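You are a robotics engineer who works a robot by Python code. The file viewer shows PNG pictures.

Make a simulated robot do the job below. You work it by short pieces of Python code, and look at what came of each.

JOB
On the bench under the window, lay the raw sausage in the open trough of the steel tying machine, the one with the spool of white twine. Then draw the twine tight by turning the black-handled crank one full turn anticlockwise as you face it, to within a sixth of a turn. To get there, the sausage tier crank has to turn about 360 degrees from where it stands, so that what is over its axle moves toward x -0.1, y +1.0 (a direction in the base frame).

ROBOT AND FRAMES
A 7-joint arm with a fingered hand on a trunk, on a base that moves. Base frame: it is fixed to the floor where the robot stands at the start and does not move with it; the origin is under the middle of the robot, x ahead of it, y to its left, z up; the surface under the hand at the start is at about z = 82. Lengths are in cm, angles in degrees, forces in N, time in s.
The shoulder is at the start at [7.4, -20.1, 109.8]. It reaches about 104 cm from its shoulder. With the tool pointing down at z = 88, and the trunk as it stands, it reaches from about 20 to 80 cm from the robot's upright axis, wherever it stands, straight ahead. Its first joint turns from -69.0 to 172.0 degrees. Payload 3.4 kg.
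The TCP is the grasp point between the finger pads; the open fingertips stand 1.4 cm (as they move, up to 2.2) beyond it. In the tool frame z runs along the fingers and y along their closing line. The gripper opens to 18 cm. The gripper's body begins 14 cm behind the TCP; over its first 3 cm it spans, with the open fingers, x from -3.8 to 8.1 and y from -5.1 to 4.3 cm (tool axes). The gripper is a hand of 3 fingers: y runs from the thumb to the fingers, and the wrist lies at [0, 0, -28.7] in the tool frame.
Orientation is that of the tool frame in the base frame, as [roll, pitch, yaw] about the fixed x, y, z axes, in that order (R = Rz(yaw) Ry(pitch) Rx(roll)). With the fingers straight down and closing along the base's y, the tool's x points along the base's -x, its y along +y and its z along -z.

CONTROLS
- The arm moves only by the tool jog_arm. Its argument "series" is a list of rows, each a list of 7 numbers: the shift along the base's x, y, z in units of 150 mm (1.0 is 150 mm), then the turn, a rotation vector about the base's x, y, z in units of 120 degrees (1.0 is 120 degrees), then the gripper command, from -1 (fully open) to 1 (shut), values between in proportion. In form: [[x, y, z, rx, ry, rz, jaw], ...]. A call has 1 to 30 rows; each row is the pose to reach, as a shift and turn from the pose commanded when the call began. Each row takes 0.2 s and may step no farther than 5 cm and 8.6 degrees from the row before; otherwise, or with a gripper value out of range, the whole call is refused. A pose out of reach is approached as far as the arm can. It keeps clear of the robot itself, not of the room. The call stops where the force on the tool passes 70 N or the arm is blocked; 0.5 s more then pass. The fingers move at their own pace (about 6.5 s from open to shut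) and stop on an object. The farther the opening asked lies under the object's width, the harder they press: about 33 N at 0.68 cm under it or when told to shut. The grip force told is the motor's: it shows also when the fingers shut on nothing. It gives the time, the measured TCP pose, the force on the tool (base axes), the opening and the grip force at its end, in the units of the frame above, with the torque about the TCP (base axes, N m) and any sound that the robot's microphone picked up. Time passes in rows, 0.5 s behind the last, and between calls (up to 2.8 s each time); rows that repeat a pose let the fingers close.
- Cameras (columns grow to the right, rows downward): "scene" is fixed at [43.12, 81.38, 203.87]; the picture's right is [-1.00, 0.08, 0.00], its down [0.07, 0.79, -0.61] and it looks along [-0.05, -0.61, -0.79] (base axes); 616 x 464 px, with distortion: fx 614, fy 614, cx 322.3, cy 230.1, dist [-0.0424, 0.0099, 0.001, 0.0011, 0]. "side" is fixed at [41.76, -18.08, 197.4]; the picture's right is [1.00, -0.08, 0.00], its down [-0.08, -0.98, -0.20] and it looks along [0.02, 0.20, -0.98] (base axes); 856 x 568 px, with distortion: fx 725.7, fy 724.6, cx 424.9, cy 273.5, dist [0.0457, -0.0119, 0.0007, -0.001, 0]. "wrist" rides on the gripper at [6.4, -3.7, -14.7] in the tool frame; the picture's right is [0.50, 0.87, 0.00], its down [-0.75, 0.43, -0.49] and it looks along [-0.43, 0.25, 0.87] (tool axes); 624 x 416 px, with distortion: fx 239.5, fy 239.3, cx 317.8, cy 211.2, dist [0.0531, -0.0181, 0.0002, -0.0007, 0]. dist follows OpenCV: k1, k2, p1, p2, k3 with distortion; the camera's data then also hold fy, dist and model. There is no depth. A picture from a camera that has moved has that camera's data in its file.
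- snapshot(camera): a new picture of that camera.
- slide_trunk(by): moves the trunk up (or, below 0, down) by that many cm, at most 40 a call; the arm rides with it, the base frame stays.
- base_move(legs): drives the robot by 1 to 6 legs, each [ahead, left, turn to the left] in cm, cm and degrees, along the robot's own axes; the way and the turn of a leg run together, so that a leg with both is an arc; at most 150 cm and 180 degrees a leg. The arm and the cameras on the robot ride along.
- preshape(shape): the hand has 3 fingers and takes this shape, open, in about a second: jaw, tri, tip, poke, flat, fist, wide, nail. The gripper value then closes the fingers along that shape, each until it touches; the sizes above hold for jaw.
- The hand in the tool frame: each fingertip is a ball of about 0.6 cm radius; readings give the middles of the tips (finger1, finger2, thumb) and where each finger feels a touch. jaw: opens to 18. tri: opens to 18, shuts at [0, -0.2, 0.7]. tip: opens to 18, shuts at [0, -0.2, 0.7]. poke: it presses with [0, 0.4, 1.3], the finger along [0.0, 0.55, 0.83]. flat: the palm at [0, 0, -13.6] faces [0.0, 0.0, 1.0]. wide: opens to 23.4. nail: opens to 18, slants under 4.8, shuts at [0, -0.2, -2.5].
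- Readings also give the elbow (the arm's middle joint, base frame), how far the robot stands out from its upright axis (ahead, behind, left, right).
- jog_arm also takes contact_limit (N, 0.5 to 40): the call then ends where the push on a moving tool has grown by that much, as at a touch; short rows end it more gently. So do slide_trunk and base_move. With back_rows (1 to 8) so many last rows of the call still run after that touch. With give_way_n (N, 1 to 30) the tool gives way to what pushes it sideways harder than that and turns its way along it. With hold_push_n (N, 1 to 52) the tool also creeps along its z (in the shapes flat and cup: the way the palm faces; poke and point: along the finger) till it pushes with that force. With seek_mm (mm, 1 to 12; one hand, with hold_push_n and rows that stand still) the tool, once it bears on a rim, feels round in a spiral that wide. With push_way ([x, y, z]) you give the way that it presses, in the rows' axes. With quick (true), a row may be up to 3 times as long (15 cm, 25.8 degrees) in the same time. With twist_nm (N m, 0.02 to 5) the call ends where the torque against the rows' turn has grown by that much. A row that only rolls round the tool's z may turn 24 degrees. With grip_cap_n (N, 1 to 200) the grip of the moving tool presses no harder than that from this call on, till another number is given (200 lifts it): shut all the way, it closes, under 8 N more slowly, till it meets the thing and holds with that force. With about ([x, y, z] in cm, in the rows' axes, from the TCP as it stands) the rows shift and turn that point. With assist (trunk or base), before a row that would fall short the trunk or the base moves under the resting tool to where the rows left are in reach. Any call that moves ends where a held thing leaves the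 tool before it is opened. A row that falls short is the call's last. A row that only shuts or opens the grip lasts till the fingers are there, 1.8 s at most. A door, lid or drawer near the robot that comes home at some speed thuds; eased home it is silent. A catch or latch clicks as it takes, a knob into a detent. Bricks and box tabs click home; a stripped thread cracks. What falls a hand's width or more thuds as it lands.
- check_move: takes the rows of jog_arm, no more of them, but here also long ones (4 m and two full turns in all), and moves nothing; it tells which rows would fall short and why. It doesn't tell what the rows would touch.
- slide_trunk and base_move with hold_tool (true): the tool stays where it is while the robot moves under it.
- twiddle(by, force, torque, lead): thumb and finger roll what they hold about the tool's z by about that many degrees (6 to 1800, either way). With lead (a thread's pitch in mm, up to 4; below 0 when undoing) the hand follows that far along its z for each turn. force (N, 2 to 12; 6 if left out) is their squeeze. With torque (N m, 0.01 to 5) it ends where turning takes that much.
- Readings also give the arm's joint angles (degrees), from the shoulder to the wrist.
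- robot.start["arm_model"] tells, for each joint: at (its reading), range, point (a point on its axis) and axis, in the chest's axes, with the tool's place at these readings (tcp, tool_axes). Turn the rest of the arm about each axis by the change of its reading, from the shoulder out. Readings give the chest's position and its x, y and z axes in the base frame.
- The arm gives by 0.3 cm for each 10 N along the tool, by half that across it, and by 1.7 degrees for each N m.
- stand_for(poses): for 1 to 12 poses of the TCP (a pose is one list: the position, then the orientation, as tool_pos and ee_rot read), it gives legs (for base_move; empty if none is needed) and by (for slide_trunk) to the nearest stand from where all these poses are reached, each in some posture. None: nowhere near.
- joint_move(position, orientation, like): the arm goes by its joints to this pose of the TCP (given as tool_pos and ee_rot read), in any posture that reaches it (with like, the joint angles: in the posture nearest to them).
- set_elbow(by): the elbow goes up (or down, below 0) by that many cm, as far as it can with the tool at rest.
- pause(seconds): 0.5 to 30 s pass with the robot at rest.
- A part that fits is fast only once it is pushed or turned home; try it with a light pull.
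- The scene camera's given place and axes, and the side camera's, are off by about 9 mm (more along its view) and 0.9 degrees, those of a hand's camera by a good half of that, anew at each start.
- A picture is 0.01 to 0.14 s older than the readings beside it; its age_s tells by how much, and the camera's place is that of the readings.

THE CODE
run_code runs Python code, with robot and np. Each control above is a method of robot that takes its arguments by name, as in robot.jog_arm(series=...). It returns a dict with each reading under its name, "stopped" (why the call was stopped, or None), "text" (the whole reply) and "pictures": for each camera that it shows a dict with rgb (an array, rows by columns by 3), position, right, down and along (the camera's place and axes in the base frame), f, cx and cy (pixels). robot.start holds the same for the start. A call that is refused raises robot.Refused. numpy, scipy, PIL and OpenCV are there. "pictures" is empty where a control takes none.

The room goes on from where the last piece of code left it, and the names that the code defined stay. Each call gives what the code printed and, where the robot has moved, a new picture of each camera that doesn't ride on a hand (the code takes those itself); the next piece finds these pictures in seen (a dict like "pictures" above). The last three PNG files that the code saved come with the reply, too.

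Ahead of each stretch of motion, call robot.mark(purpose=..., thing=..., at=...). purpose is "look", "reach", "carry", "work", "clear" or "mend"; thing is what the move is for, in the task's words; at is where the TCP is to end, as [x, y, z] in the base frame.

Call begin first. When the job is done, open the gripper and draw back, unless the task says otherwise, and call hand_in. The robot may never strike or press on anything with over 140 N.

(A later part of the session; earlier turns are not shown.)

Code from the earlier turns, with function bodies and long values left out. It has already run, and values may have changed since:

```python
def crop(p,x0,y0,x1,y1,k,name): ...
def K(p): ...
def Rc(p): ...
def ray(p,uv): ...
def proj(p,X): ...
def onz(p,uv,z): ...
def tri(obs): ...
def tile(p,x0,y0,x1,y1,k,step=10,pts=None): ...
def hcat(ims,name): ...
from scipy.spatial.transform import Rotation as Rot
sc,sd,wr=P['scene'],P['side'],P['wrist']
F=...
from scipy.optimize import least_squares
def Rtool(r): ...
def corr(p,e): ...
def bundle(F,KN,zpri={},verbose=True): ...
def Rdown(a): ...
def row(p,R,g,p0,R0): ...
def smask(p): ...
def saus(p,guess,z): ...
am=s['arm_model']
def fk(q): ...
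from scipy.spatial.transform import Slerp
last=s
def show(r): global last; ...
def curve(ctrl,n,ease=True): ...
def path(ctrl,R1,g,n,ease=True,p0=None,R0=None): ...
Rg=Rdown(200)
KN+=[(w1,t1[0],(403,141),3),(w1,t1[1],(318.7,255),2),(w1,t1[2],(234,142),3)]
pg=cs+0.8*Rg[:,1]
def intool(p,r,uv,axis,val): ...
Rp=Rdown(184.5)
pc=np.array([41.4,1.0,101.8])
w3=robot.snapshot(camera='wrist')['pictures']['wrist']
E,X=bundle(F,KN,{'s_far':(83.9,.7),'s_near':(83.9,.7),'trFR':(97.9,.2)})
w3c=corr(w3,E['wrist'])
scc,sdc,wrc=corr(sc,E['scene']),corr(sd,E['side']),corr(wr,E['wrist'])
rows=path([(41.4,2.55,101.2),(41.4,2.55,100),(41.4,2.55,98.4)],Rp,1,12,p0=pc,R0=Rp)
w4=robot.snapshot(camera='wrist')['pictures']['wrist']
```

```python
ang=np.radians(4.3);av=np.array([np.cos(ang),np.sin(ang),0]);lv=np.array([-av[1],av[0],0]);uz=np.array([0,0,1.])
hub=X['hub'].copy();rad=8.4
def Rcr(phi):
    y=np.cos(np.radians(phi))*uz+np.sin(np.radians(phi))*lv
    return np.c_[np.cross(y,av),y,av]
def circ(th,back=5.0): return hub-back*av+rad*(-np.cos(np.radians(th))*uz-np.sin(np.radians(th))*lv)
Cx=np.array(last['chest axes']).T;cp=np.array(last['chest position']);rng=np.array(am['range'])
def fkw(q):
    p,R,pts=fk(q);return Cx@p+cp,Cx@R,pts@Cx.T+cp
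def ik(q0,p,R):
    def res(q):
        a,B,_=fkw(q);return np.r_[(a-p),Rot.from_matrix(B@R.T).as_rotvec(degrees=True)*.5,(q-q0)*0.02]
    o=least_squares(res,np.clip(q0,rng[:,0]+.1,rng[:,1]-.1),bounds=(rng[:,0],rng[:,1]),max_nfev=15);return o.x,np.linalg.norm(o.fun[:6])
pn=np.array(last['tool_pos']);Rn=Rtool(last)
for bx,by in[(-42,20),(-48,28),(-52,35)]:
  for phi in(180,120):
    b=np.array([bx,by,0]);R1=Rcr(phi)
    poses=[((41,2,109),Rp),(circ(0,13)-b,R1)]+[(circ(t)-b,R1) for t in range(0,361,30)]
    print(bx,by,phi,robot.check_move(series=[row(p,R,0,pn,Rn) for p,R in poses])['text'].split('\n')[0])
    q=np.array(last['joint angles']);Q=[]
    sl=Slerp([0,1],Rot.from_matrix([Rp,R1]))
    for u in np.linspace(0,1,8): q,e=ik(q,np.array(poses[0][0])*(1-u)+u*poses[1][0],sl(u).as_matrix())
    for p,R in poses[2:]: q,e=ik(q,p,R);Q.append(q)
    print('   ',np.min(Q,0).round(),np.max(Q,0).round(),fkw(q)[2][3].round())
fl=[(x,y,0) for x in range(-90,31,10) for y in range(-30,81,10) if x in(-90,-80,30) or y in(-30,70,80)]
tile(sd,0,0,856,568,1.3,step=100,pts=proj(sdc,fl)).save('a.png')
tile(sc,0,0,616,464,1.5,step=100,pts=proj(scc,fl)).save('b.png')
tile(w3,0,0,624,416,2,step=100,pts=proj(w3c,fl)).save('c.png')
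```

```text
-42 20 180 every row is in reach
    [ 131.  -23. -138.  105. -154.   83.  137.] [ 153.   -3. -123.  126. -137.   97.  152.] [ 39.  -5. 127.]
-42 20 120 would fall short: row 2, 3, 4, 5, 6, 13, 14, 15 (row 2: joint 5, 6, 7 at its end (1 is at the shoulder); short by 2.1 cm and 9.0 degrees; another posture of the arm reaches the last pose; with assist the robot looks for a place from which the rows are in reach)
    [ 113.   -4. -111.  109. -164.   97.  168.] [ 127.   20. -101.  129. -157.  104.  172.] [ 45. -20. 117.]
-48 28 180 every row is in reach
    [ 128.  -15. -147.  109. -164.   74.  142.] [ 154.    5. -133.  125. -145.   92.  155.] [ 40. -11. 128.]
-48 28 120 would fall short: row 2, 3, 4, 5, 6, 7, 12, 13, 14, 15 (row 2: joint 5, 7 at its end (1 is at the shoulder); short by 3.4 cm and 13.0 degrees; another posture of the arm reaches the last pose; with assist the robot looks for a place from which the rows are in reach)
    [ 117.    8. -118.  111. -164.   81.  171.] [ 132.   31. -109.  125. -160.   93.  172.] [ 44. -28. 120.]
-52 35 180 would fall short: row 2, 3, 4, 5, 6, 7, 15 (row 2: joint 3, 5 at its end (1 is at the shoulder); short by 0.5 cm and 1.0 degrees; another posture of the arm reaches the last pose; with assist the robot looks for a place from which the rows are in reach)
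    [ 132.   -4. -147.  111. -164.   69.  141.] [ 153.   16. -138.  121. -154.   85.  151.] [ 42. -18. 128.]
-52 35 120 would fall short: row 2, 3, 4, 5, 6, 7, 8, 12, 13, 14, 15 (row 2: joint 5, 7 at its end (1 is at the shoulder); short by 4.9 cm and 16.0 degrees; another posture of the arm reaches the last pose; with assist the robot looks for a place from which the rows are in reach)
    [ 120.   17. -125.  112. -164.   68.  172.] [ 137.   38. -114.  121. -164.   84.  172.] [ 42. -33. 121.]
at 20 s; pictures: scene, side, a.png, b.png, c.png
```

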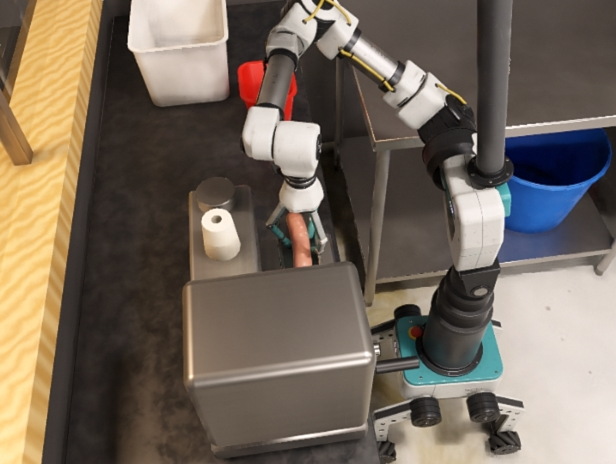

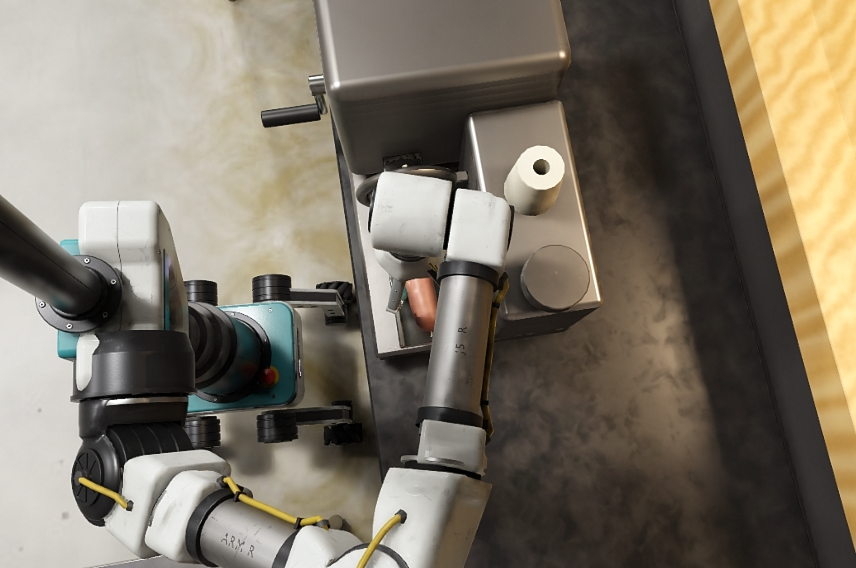

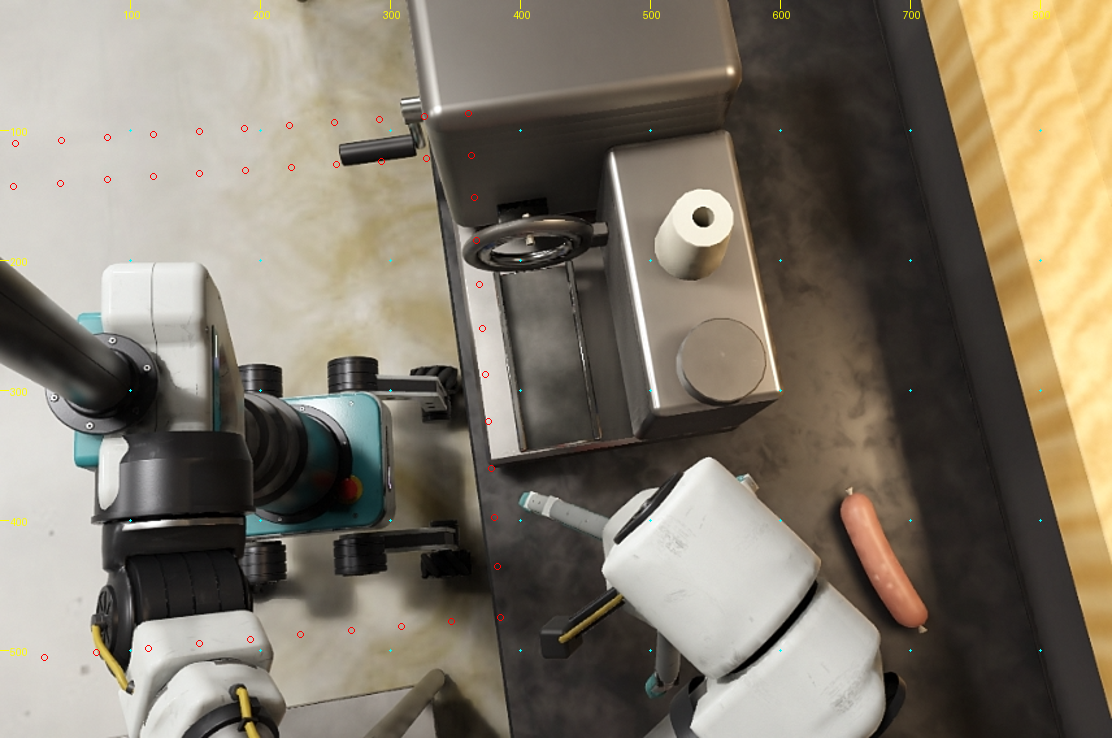

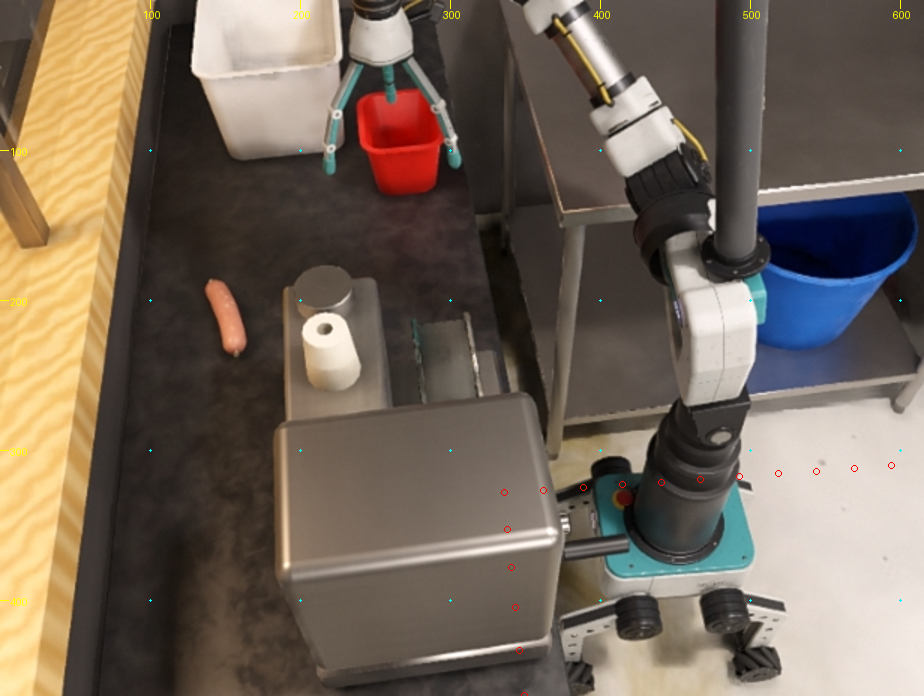

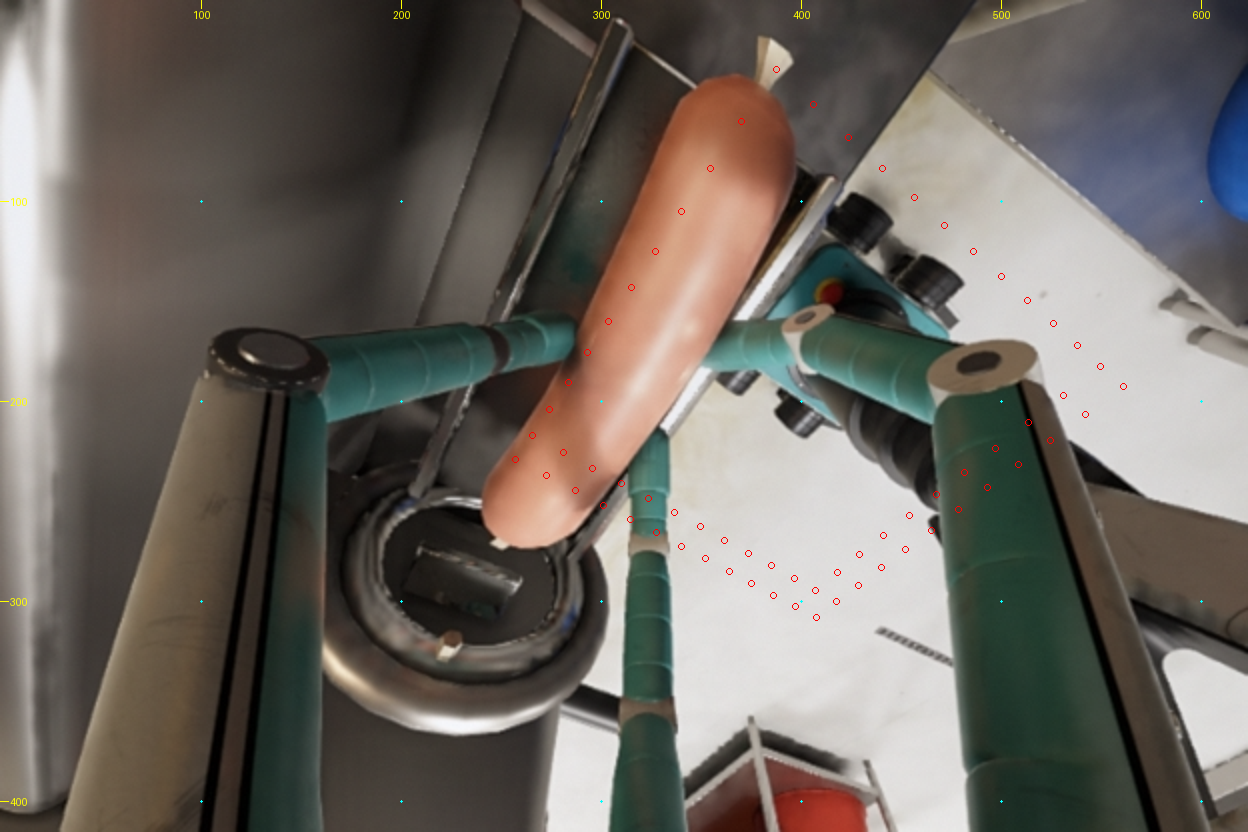

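```python
for bx,by in[(-42,10),(-42,18),(-48,10),(-48,18),(-55,12),(-55,20)]:
  for phi in(200,240):
    b=np.array([bx,by,0]);R1=Rcr(phi)
    poses=[((41,2,109),Rp),(circ(0,13)-b,R1)]+[(circ(t)-b,R1) for t in range(0,361,30)]+[(circ(0,20)-b,R1)]
    print(bx,by,phi,robot.check_move(series=[row(p,R,0,pn,Rn) for p,R in poses])['text'].split('\n')[0][:150])
    q=np.array(last['joint angles']);Q=[]
    sl=Slerp([0,1],Rot.from_matrix([Rp,R1]))
    for u in np.linspace(0,1,8): q,e=ik(q,np.array(poses[0][0])*(1-u)+u*poses[1][0],sl(u).as_matrix())
    for p,R in poses[2:-1]: q,e=ik(q,p,R);Q.append(q)
    print('   margin',np.minimum(np.min(Q,0)-rng[:,0],rng[:,1]-np.max(Q,0)).round(),fkw(q)[2][3].round())
```

```text
-42 10 200 would fall short: row 16 (row 16: joint 2, 6 at its end (1 is at the shoulder); short by 3.4 cm and 0.0 degrees; another posture of the arm reaches th
   margin [29.  0. 21. 29.  7. 16. 56.] [ 42.  -6. 120.]
-42 10 240 would fall short: row 16 (row 16: joint 2, 6 at its end (1 is at the shoulder); short by 3.4 cm and 0.0 degrees; another posture of the arm reaches th
   margin [29.  0. 21. 29.  7. 16. 96.] [ 42.  -6. 120.]
-42 18 200 would fall short: row 16 (row 16: the arm would meet the robot's body; short by 2.6 cm and 0.0 degrees; another posture of the arm reaches the last po
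   margin [16.  0. 10. 20. 13. 19. 40.] [ 39.  -5. 126.]
-42 18 240 would fall short: row 16 (row 16: the arm would meet the robot's body; short by 2.7 cm and 0.0 degrees; another posture of the arm reaches the last po
   margin [16.  0. 10. 20. 13. 19. 80.] [ 39.  -5. 126.]
-48 10 200 every row is in reach
   margin [27.  0. 15. 38.  7. 25. 54.] [ 42.  -6. 120.]
-48 10 240 every row is in reach
   margin [27.  0. 15. 38.  7. 25. 94.] [ 42.  -6. 120.]
-48 18 200 every row is in reach
   margin [19.  0.  7. 29.  9. 27. 43.] [ 39.  -5. 126.]
-48 18 240 every row is in reach
   margin [16.  0.  4. 29. 11. 28. 79.] [ 39.  -5. 126.]
-55 12 200 every row is in reach
   margin [27.  0.  8. 47.  8. 36. 51.] [ 42.  -6. 121.]
-55 12 240 every row is in reach
   margin [26.  0.  7. 47.  8. 36. 90.] [ 42.  -6. 121.]
-55 20 200 every row is in reach
   margin [27.  7.  8. 38.  1. 34. 50.] [ 42. -10. 124.]
-55 20 240 every row is in reach
   margin [21.  0.  1. 38.  6. 37. 82.] [ 40.  -6. 125.]
at 20 s; pictures: scene, side
```

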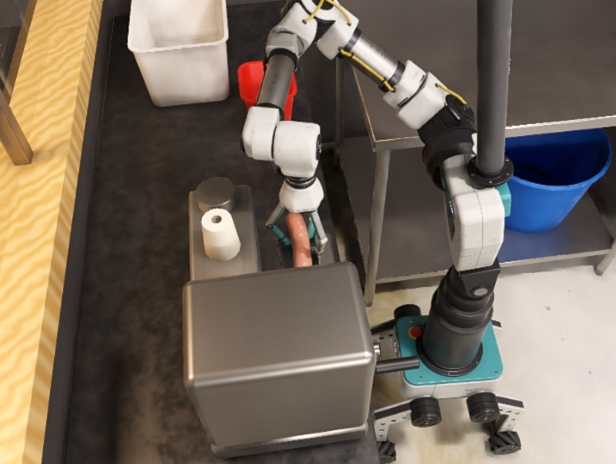

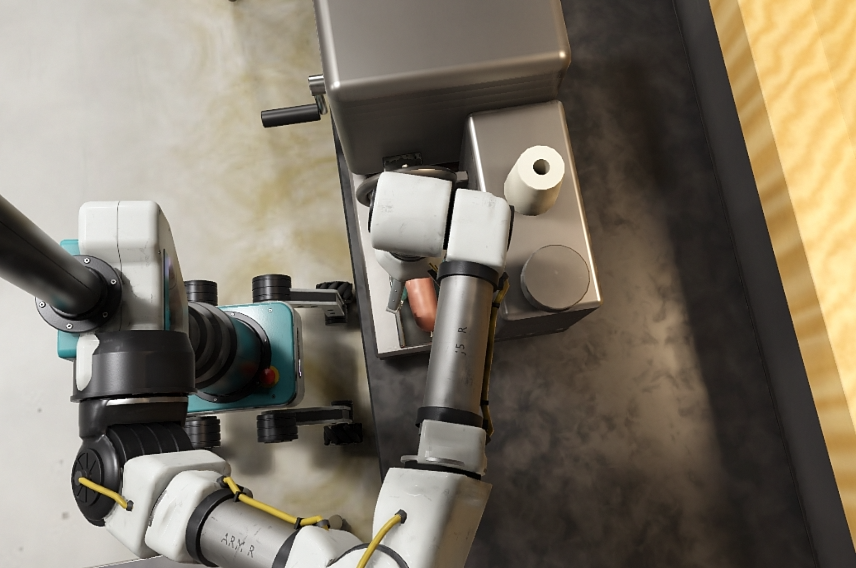

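```python
rows=[[0,0,0,0,0,0,0.28]]+path([(41.0,2.5,99.6),(41.0,2.5,103),(41.0,2.4,105),(40,2,108)],Rp,0.18,9)
robot.mark(purpose='clear',thing='raw sausage',at=[40,2,108])
show(robot.jog_arm(series=rows))
w5=robot.snapshot(camera='wrist')['pictures']['wrist'];w5['cam']='wrist';r5=last
tile(w5,0,0,624,416,2,step=50).save('a.png')
```

```text
{'stopped': None, 'clock': 23.4, 'tool_pos': [39.79, 2.11, 108.02], 'ee_rot': [-179.9, 0.1, -85.4], 'wrist_force': [0.5, 0.3, 1.2], 'ft_torque': [0.01, 0.01, 0.04], 'grip_width': 7.45, 'gripper_force': 0.0, 'shape': 'jaw', 'fingertips': [[3.82, 2.22, 0.8], [-3.78, 2.15, 0.69], [0.02, -4.33, 0.68]], 'joint angles': [144.5, 24.1, -100.8, 102.5, -49.6, 90.2, 69.9], 'elbow': [33.53, -33.2, 134.88], "joints allow a turn about the tool's z of": [120.0, -250.0], 'trunk travel left (down, up)': [-20.7, 33.6], 'robot x, y, heading': [-0.09, 0.05, 0.1], 'stands out': [50.8, 25.5, 23.7, 40.1], 'chest position': [5.68, -0.18, 110.17]}
at 23 s; pictures: scene, side, a.png
```

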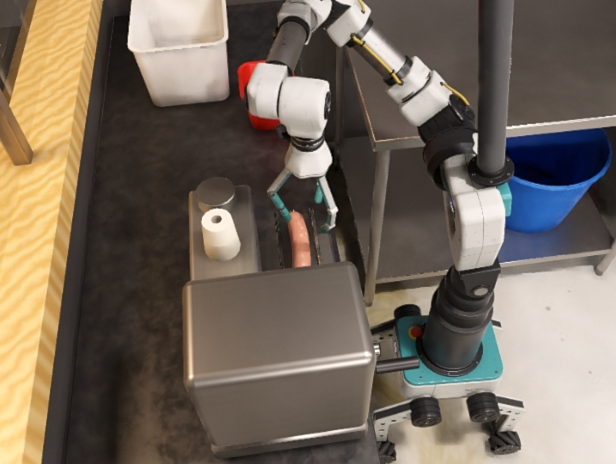

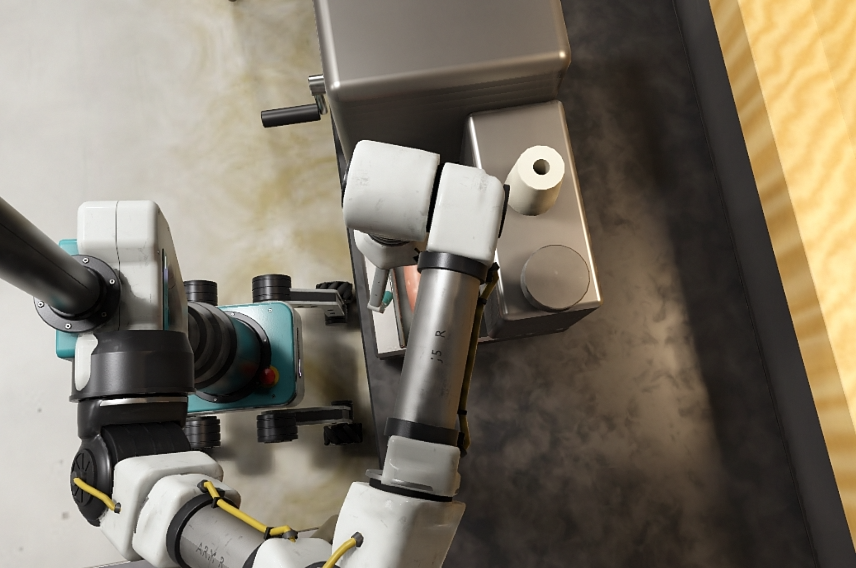

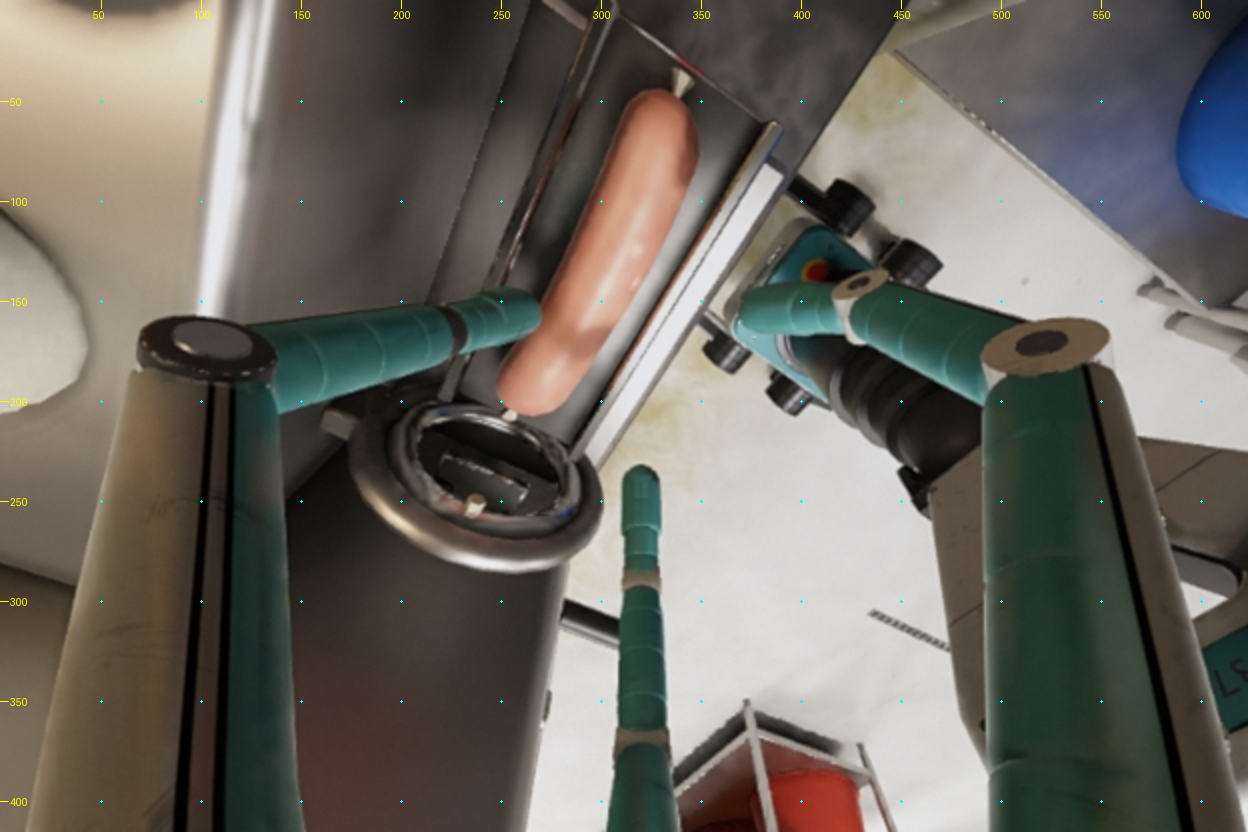

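```python
Rk=Rcr(200);pre=circ(0,14)
robot.mark(purpose='reach',thing='black-handled crank',at=[float(v) for v in circ(0,5)])
show(robot.base_move(legs=[[-50,20,0]]))
pn=np.array(last['tool_pos']);Rn=Rtool(last)
rows=path([pre-av*12+uz*2,pre],Rk,0.3,18)
t=robot.check_move(series=rows+[row(circ(t),Rk,0,pn,Rn) for t in range(0,361,36)])['text'];print(t)
if last['stopped'] is None and t.startswith('every'):
    show(robot.jog_arm(series=rows))
    w6=robot.snapshot(camera='wrist')['pictures']['wrist'];w6['cam']='wrist';r6=last
    tile(w6,0,0,624,416,2,step=50,pts=proj(corr(w6,E['wrist']),[X['hub'],X['hend']])).save('a.png')
```

```text
{'stopped': None, 'clock': 26.4, 'tool_pos': [-10.09, 22.12, 108.0], 'ee_rot': [-179.8, 0.2, -85.4], 'wrist_force': [1.0, 0.8, -0.1], 'ft_torque': [0.0, 0.02, 0.01], 'grip_width': 7.45, 'gripper_force': 0.1, 'shape': 'jaw', 'fingertips': [[3.82, 2.22, 0.8], [-3.78, 2.15, 0.69], [0.02, -4.33, 0.68]], 'joint angles': [144.4, 24.5, -100.8, 102.5, -49.8, 90.3, 69.7], 'elbow': [-16.08, -13.19, 134.62], 'trunk travel left (down, up)': [-20.8, 33.5], 'robot x, y, heading': [-49.97, 20.06, -0.0], 'stands out': [50.8, 27.1, 26.6, 40.1], 'chest position': [-44.26, 19.84, 110.15]}
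every row is in reach
fingertips at the last pose, as now bent (base frame): [[25.2, 25.5, 92.5], [24.5, 32.6, 89.9], [24.6, 31.3, 97.3]]
{'stopped': None, 'clock': 30.5, 'tool_pos': [15.06, 29.02, 93.3], 'ee_rot': [-90.0, -19.8, -85.7], 'wrist_force': [-0.4, 0.1, -0.1], 'ft_torque': [0.01, 0.01, 0.0], 'grip_width': 6.27, 'gripper_force': 0.0, 'shape': 'jaw', 'fingertips': [[3.18, 1.93, 0.86], [-3.18, 1.87, 0.74], [-0.04, -3.82, 0.62]], 'joint angles': [129.6, -14.6, -132.8, 115.5, -152.5, 99.9, 126.4], 'elbow': [-9.6, 11.83, 125.68], "joints allow a turn about the tool's z of": [60.0, -30.0], 'trunk travel left (down, up)': [-20.8, 33.5], 'robot x, y, heading': [-49.97, 20.06, -0.0], 'stands out': [67.0, 27.1, 26.6, 27.4], 'chest position': [-44.15, 19.92, 110.09]}
at 30 s; pictures: scene, side, a.png
```

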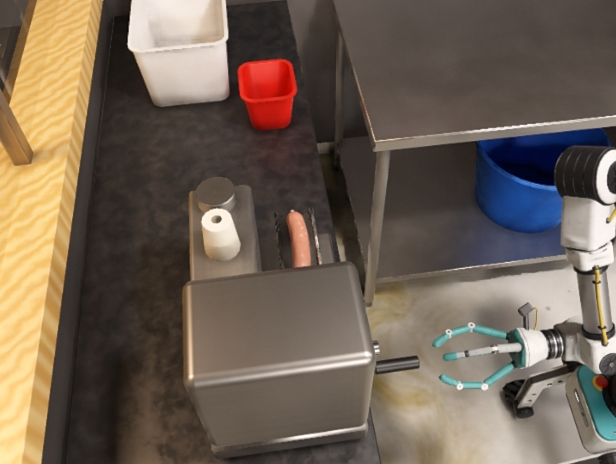

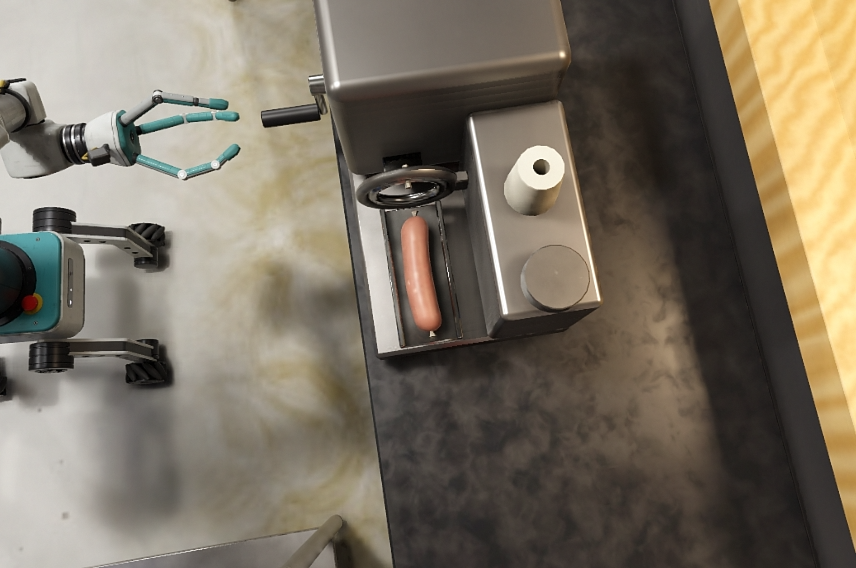

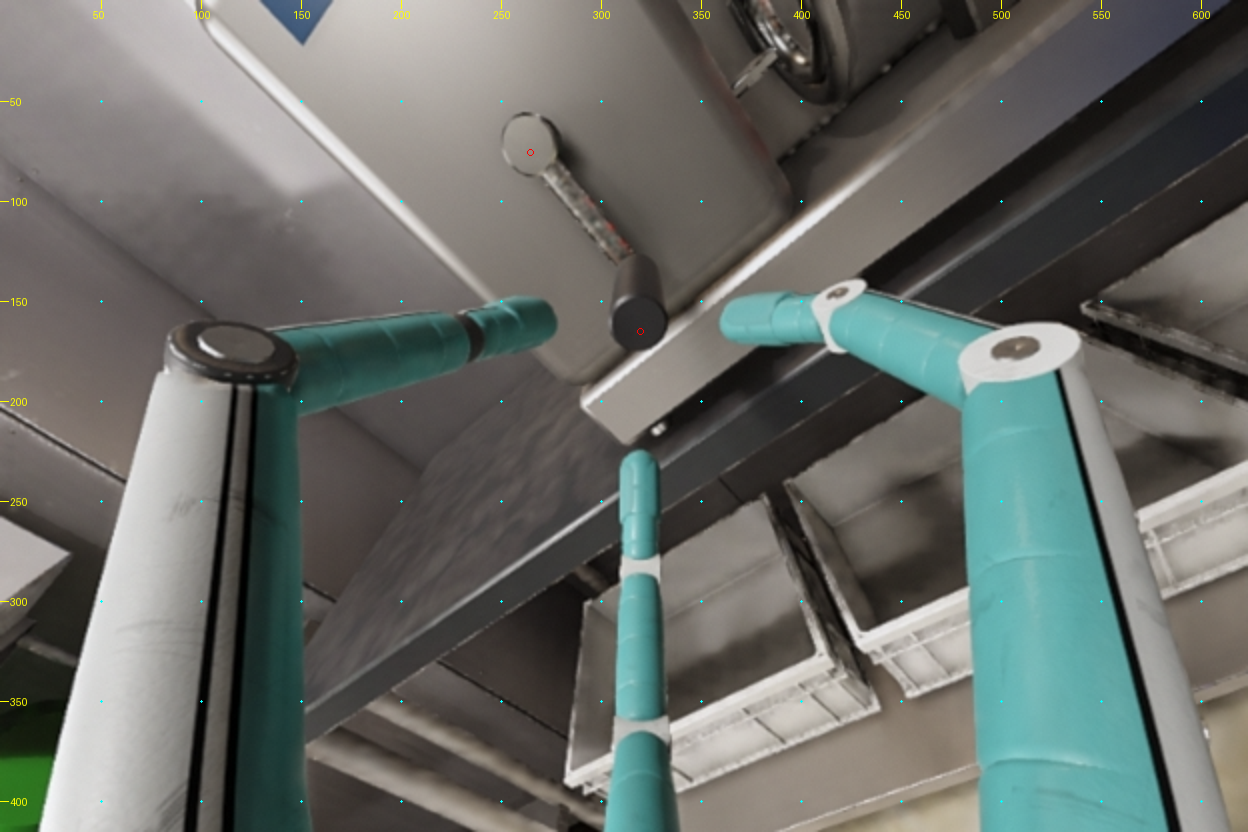

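```python
sc6=dict(seen['scene']);sc6['cam']='scene';sd6=dict(seen['side']);sd6['cam']='side'
t6=np.array(r6['fingertips'])@Rtool(r6).T+r6['tool_pos']
hcat([tile(sc6,360,315,490,400,6,pts=proj(scc,t6)),tile(sd6,195,65,335,170,5,pts=proj(sdc,t6))],'a.png')
tile(w6,235,45,350,185,7).save('b.png')
F['hub'].append((w6,(264,71.5)));F['hend'].append((w6,(318.7,161.3)))
E,X=bundle(F,KN,{'s_far':(83.9,.7),'s_near':(83.9,.7),'trFR':(97.9,.2)})
d=X['hend']-X['hub'];print(d@av,d@lv,d[2])
```

```text
scene [ 0.05 -0.32 -0.09 -0.21  0.39  0.37]
side [-0.07  0.08  0.14  0.01  0.08  0.08]
wrist [-0.08  0.35  0.79  0.21  0.06 -0.3 ]
s_far [ 77.31 -13.55  83.79] [0.09 0.1  0.19] [[-0.4, -0.5], [0.2, -0.2], [0.8, -0.5], [0.1, -0.1]]
s_near [ 83.18 -29.89  84.07] [0.07 0.09 0.27] [[-0.2, 0.2], [-0.0, 0.4], [-0.1, 0.1], [-0.1, 0.1]]
trL [39.25 -7.38 97.76] [0.09 0.07 0.25] [[0.6, 1.2], [-0.4, 0.2], [0.4, 1.3], [0.3, -0.4]]
trR [47.26 -6.69 98.18] [0.07 0.07 0.24] [[-0.0, -0.0], [-0.2, -0.6], [-0.1, -0.7], [-0.1, -0.2]]
spool [ 57.21  10.04 117.52] [0.1  0.12 0.15] [[0.1, -0.1], [-0.3, -0.2], [-0.3, 0.1]]
disc [ 58.56  -1.95 111.82] [0.11 0.1  0.18] [[-0.1, 0.1], [-0.9, -0.3], [-0.9, 0.5]]
hend [20.47 29.37 93.53] [0.16 0.1  0.08] [[0.4, -0.2], [0.3, -0.1], [0.0, 0.0]]
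hub [ 28.99  30.02 101.91] [0.15 0.1  0.09] [[-0.3, -0.4], [-0.1, 0.1], [-0.2, 0.2]]
trFR [45.81 13.07 97.87] [0.09 0.15 0.17] [[-0.0, 0.1], [0.1, 0.1]]
pin [ 41.82  13.43 103.66] [0.1  0.17 0.18] [[0.3, 0.1], [0.6, -0.2]]
[[-0.3, -0.6], [0.6, 0.1], [-0.3, 0.2], [3.1, 3.1], [0.7, -0.2], [-6.4, -0.9], [-1.5, -0.3], [0.7, 0.5], [2.5, -0.5], [1.1, 0.3], [0.6, -0.1]]
-8.550272072669566 -0.013997851441431645 -8.376644609856712
at 30 s; pictures: a.png, b.png
```

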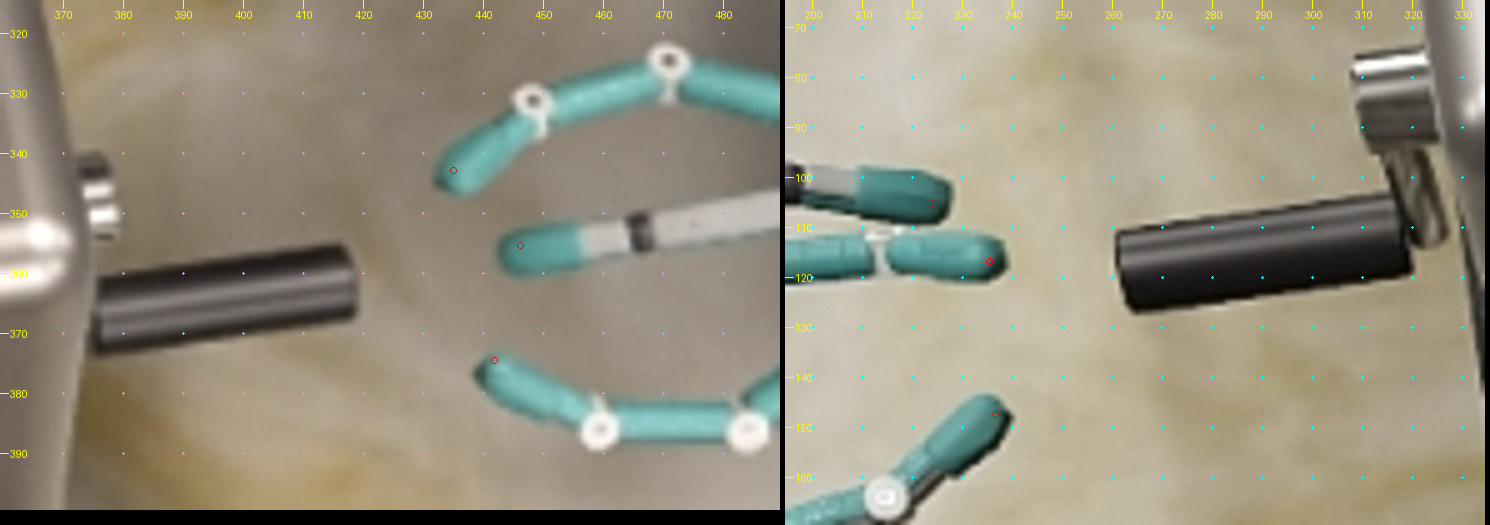

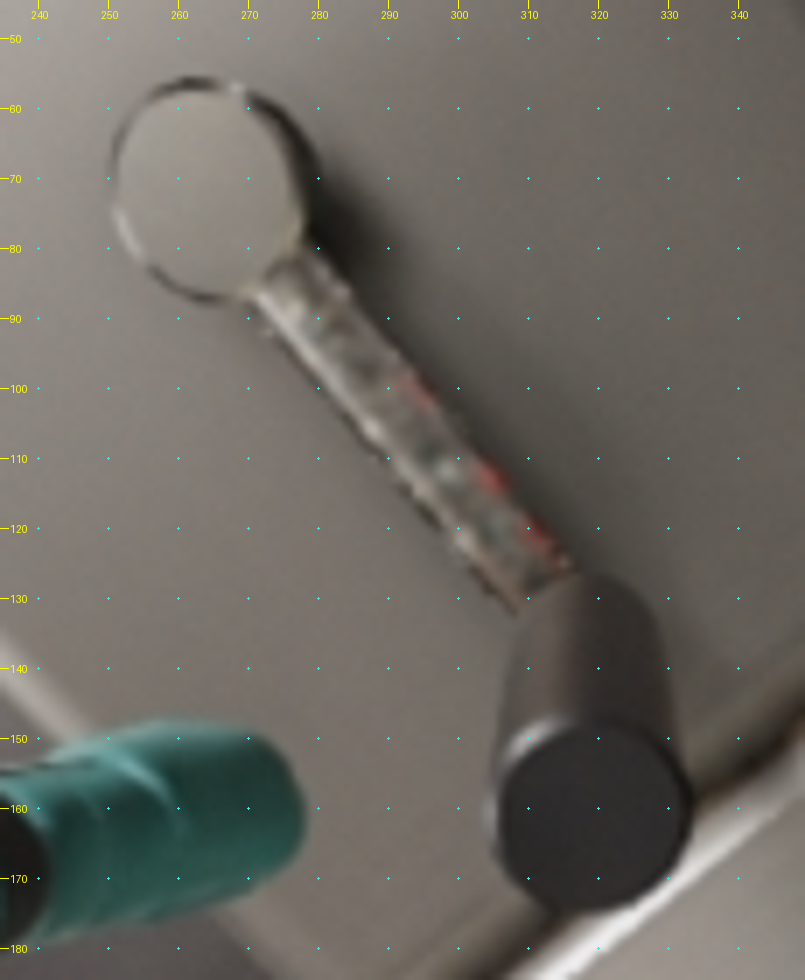

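```python
hub=X['hub'].copy();rad=8.4;BK=4.8
rows=path([circ(0,10),circ(0,BK)],Rk,0.4,7,p0=np.array(last['tool_pos']),R0=Rk)
rows+=[rows[-1][:6]+[1.0]]*3
robot.mark(purpose='reach',thing='black-handled crank',at=[float(v) for v in circ(0,BK)])
show(robot.jog_arm(series=rows,grip_cap_n=16))
w7=robot.snapshot(camera='wrist')['pictures']['wrist'];w7['cam']='wrist';r7=last
tile(w7,0,0,624,416,2,step=50,pts=proj(corr(w7,E['wrist']),[X['hub'],X['hend']])).save('a.png')
print(circ(0,BK))
print(robot.check_move(series=[row(circ(t,BK),Rk,1,circ(0,BK),Rk) for t in range(12,361,12)])['text'])
```

```text
{'stopped': None, 'clock': 34.1, 'tool_pos': [24.24, 29.64, 93.35], 'ee_rot': [-90.1, -19.8, -85.7], 'wrist_force': [1.1, -0.8, 0.3], 'mean force': [1.11, -0.76, 0.13], 'ft_torque': [0.06, 0.0, -0.07], 'grip_width': 2.17, 'gripper_force': 11.1, 'shape': 'jaw', 'fingertips': [[1.48, 0.86, 0.74], [-1.27, 0.71, 0.73], [0.02, -1.75, 0.68]], 'touch': [[1.23, 0.71, 0.73], [-1.09, 0.6, 0.75], [0.0, -1.3, 0.63]], 'joint angles': [126.3, -9.4, -134.1, 103.1, -158.8, 87.9, 119.4], 'elbow': [-7.93, 8.51, 123.98], "joints allow a turn about the tool's z of": [60.0, -50.0], 'trunk travel left (down, up)': [-20.8, 33.5], 'robot x, y, heading': [-49.98, 20.06, -0.0], 'stands out': [76.0, 27.1, 26.6, 27.0], 'chest position': [-44.05, 19.81, 109.99]}
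[24.20412402 29.6627585  93.5056143 ]
every row is in reach
fingertips at the last pose, as now bent (base frame): [[25.0, 28.1, 93.1], [24.8, 30.8, 92.4], [24.9, 30.4, 95.1]]
at 34 s; pictures: scene, side, a.png
```

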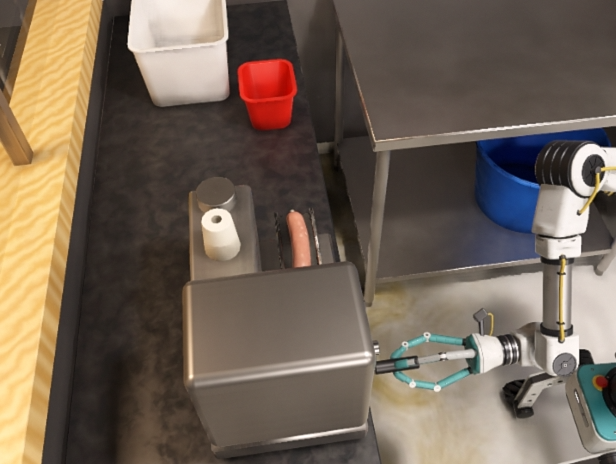

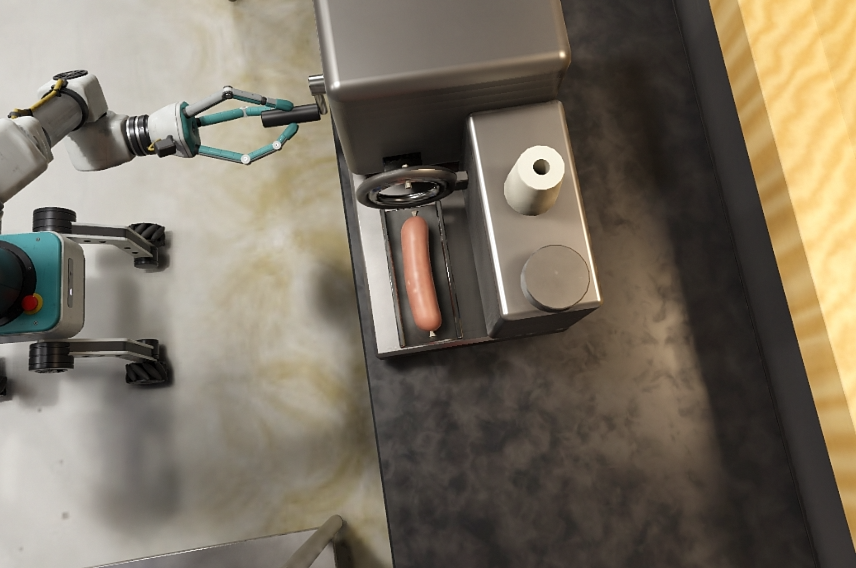

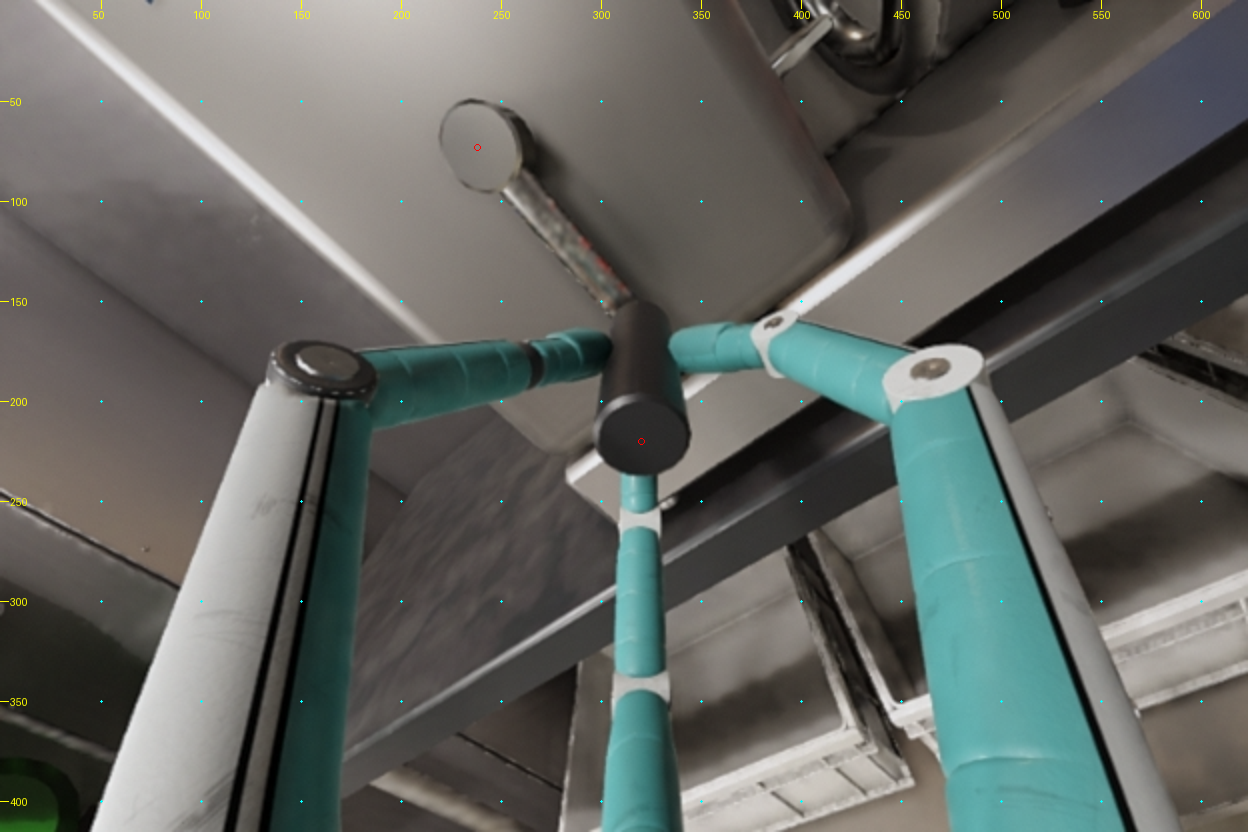

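```python
def turn(t0,t1,n):
    u=np.arange(1,n+1)/n;u=0.65*u+0.35*(0.5-0.5*np.cos(np.pi*u))
    return [[float(v) for v in row(circ(t0+(t1-t0)*k,BK),Rk,1,circ(t0,BK),Rk)] for k in u]
robot.mark(purpose='work',thing='black-handled crank',at=[float(v) for v in circ(90,BK)])
show(robot.jog_arm(series=turn(0,90,11)))
w8=robot.snapshot(camera='wrist')['pictures']['wrist'];w8['cam']='wrist';r8=last
tile(w8,0,0,624,416,2,step=50,pts=proj(corr(w8,E['wrist']),[hub,circ(90,8.55)])).save('a.png')
print(circ(90,BK))
```

```text
{'stopped': None, 'clock': 36.9, 'tool_pos': [24.98, 20.65, 101.76], 'ee_rot': [-90.3, -20.0, -86.0], 'wrist_force': [1.7, -9.8, -7.9], 'ft_torque': [-0.13, 0.02, -0.08], 'grip_width': 1.41, 'gripper_force': 15.8, 'shape': 'jaw', 'fingertips': [[0.58, 0.15, 0.51], [-0.37, 2.37, 0.69], [0.02, -0.5, 0.39]], 'touch': [[0.2, 0.3, 0.44], [-0.58, 2.11, 0.49], [-0.16, -0.17, 0.34]], 'joint angles': [139.2, 2.4, -136.1, 114.9, -158.5, 81.7, 119.4], 'elbow': [-11.31, 0.25, 132.31], "joints allow a turn about the tool's z of": [60.0, -300.0], 'trunk travel left (down, up)': [-20.8, 33.5], 'robot x, y, heading': [-49.97, 20.06, -0.0], 'stands out': [76.5, 27.1, 26.6, 28.3], 'chest position': [-43.96, 19.41, 110.17]}
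[ 24.83394533  21.28640338 101.9056143 ]
at 37 s; pictures: scene, side, a.png
```

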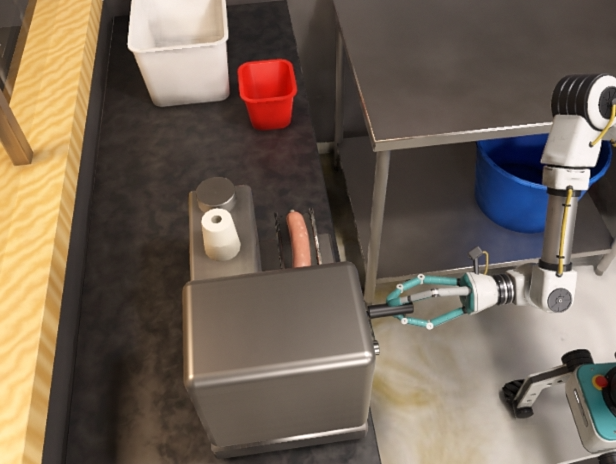

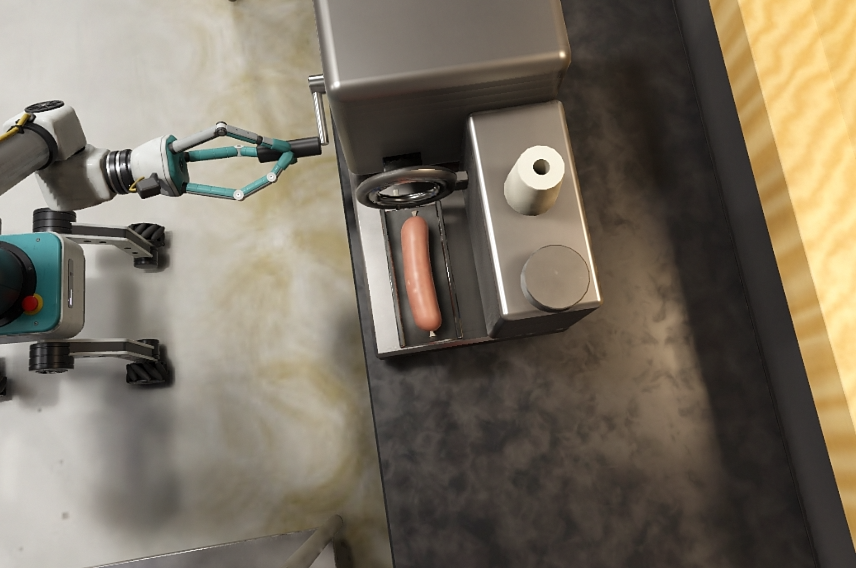

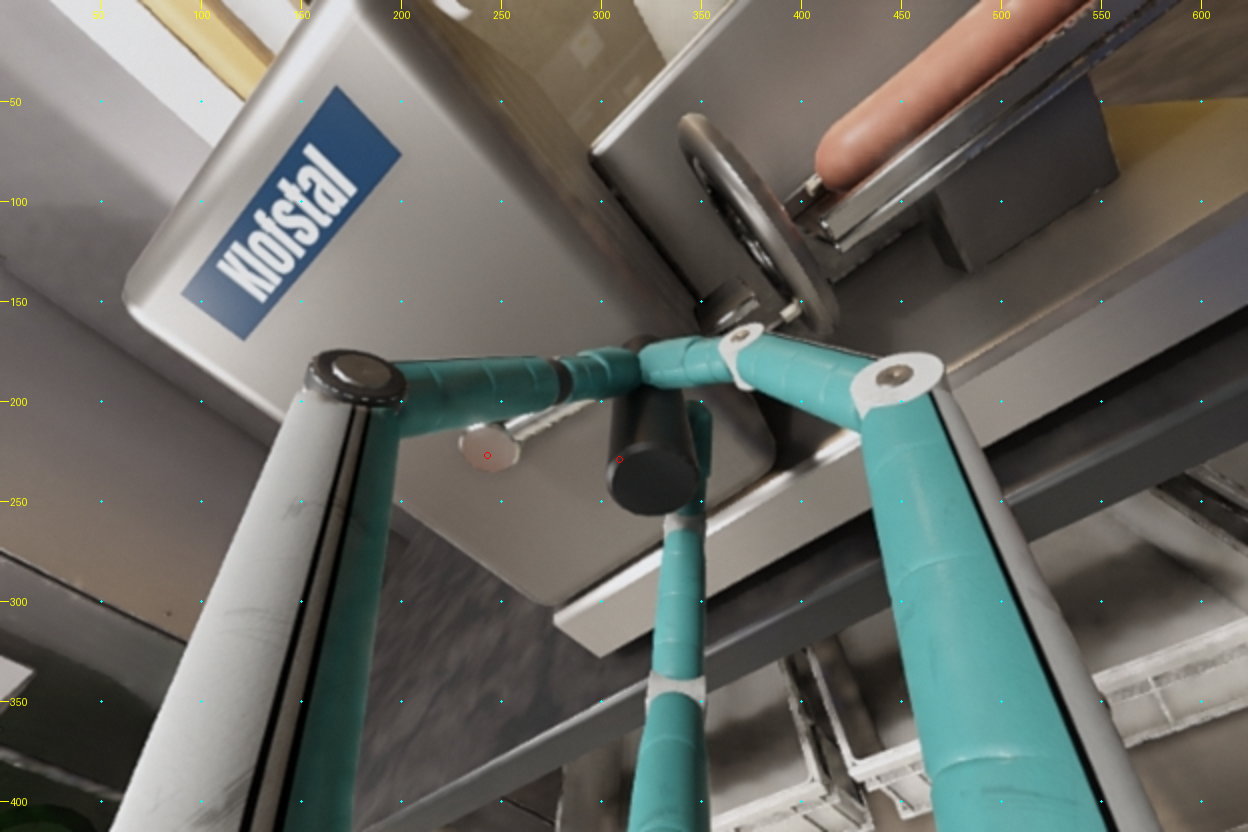

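```python
sc8=dict(seen['scene']);sc8['cam']='scene';sd8=dict(seen['side']);sd8['cam']='side'
scc,sdc=corr(sc,E['scene']),corr(sd,E['side'])
def onplane(p,uv,back):
    o,d=ray(p,uv);Q=o+d*((hub-back*av-o)@av)/(d@av);e=Q-hub
    return np.array([e@lv,e[2]])
def pol(e): return np.round([np.hypot(*e),np.degrees(np.arctan2(-e[0],-e[1]))],2)
for n,w,h,e in[('w6',w6,(264,71.5),(318.7,161.3)),('w7',w7,(239.7,72),(320,216.5)),('w8',w8,(243.7,222.7),(325.5,238.7))]:
    wc=corr(w,E['wrist']);a=onplane(wc,h,0);b=onplane(wc,e,8.55);print(n,a.round(2),b.round(2),pol(b-a))
print('side',[ (bk,onplane(sdc,(321,145.5),bk).round(2)) for bk in (-0.3,0,0.3)])
pts=[circ(t,b) for t in(82,) for b in(0,8.55)]+[hub]
hcat([tile(sc8,355,280,450,365,7,pts=proj(scc,pts)),tile(sd8,235,65,340,180,6,pts=proj(sdc,pts))],'a.png')
hcat([tile(w8,215,160,365,270,5),tile(w7,210,40,360,245,4)],'b.png')
```

```text
w6 [-0.03 -0.  ] [-0.01 -8.37] [ 8.37 -0.1 ]
w7 [-0.13 -0.02] [-0.16 -8.19] [8.17 0.18]
w8 [-0.41  0.28] [-8.65 -0.99] [ 8.34 81.2 ]
side [(-0.3, array([-8.39, -1.78])), (0, array([-7.  , -5.11])), (0.3, array([-5.61, -8.44]))]
at 37 s; pictures: a.png, b.png
```

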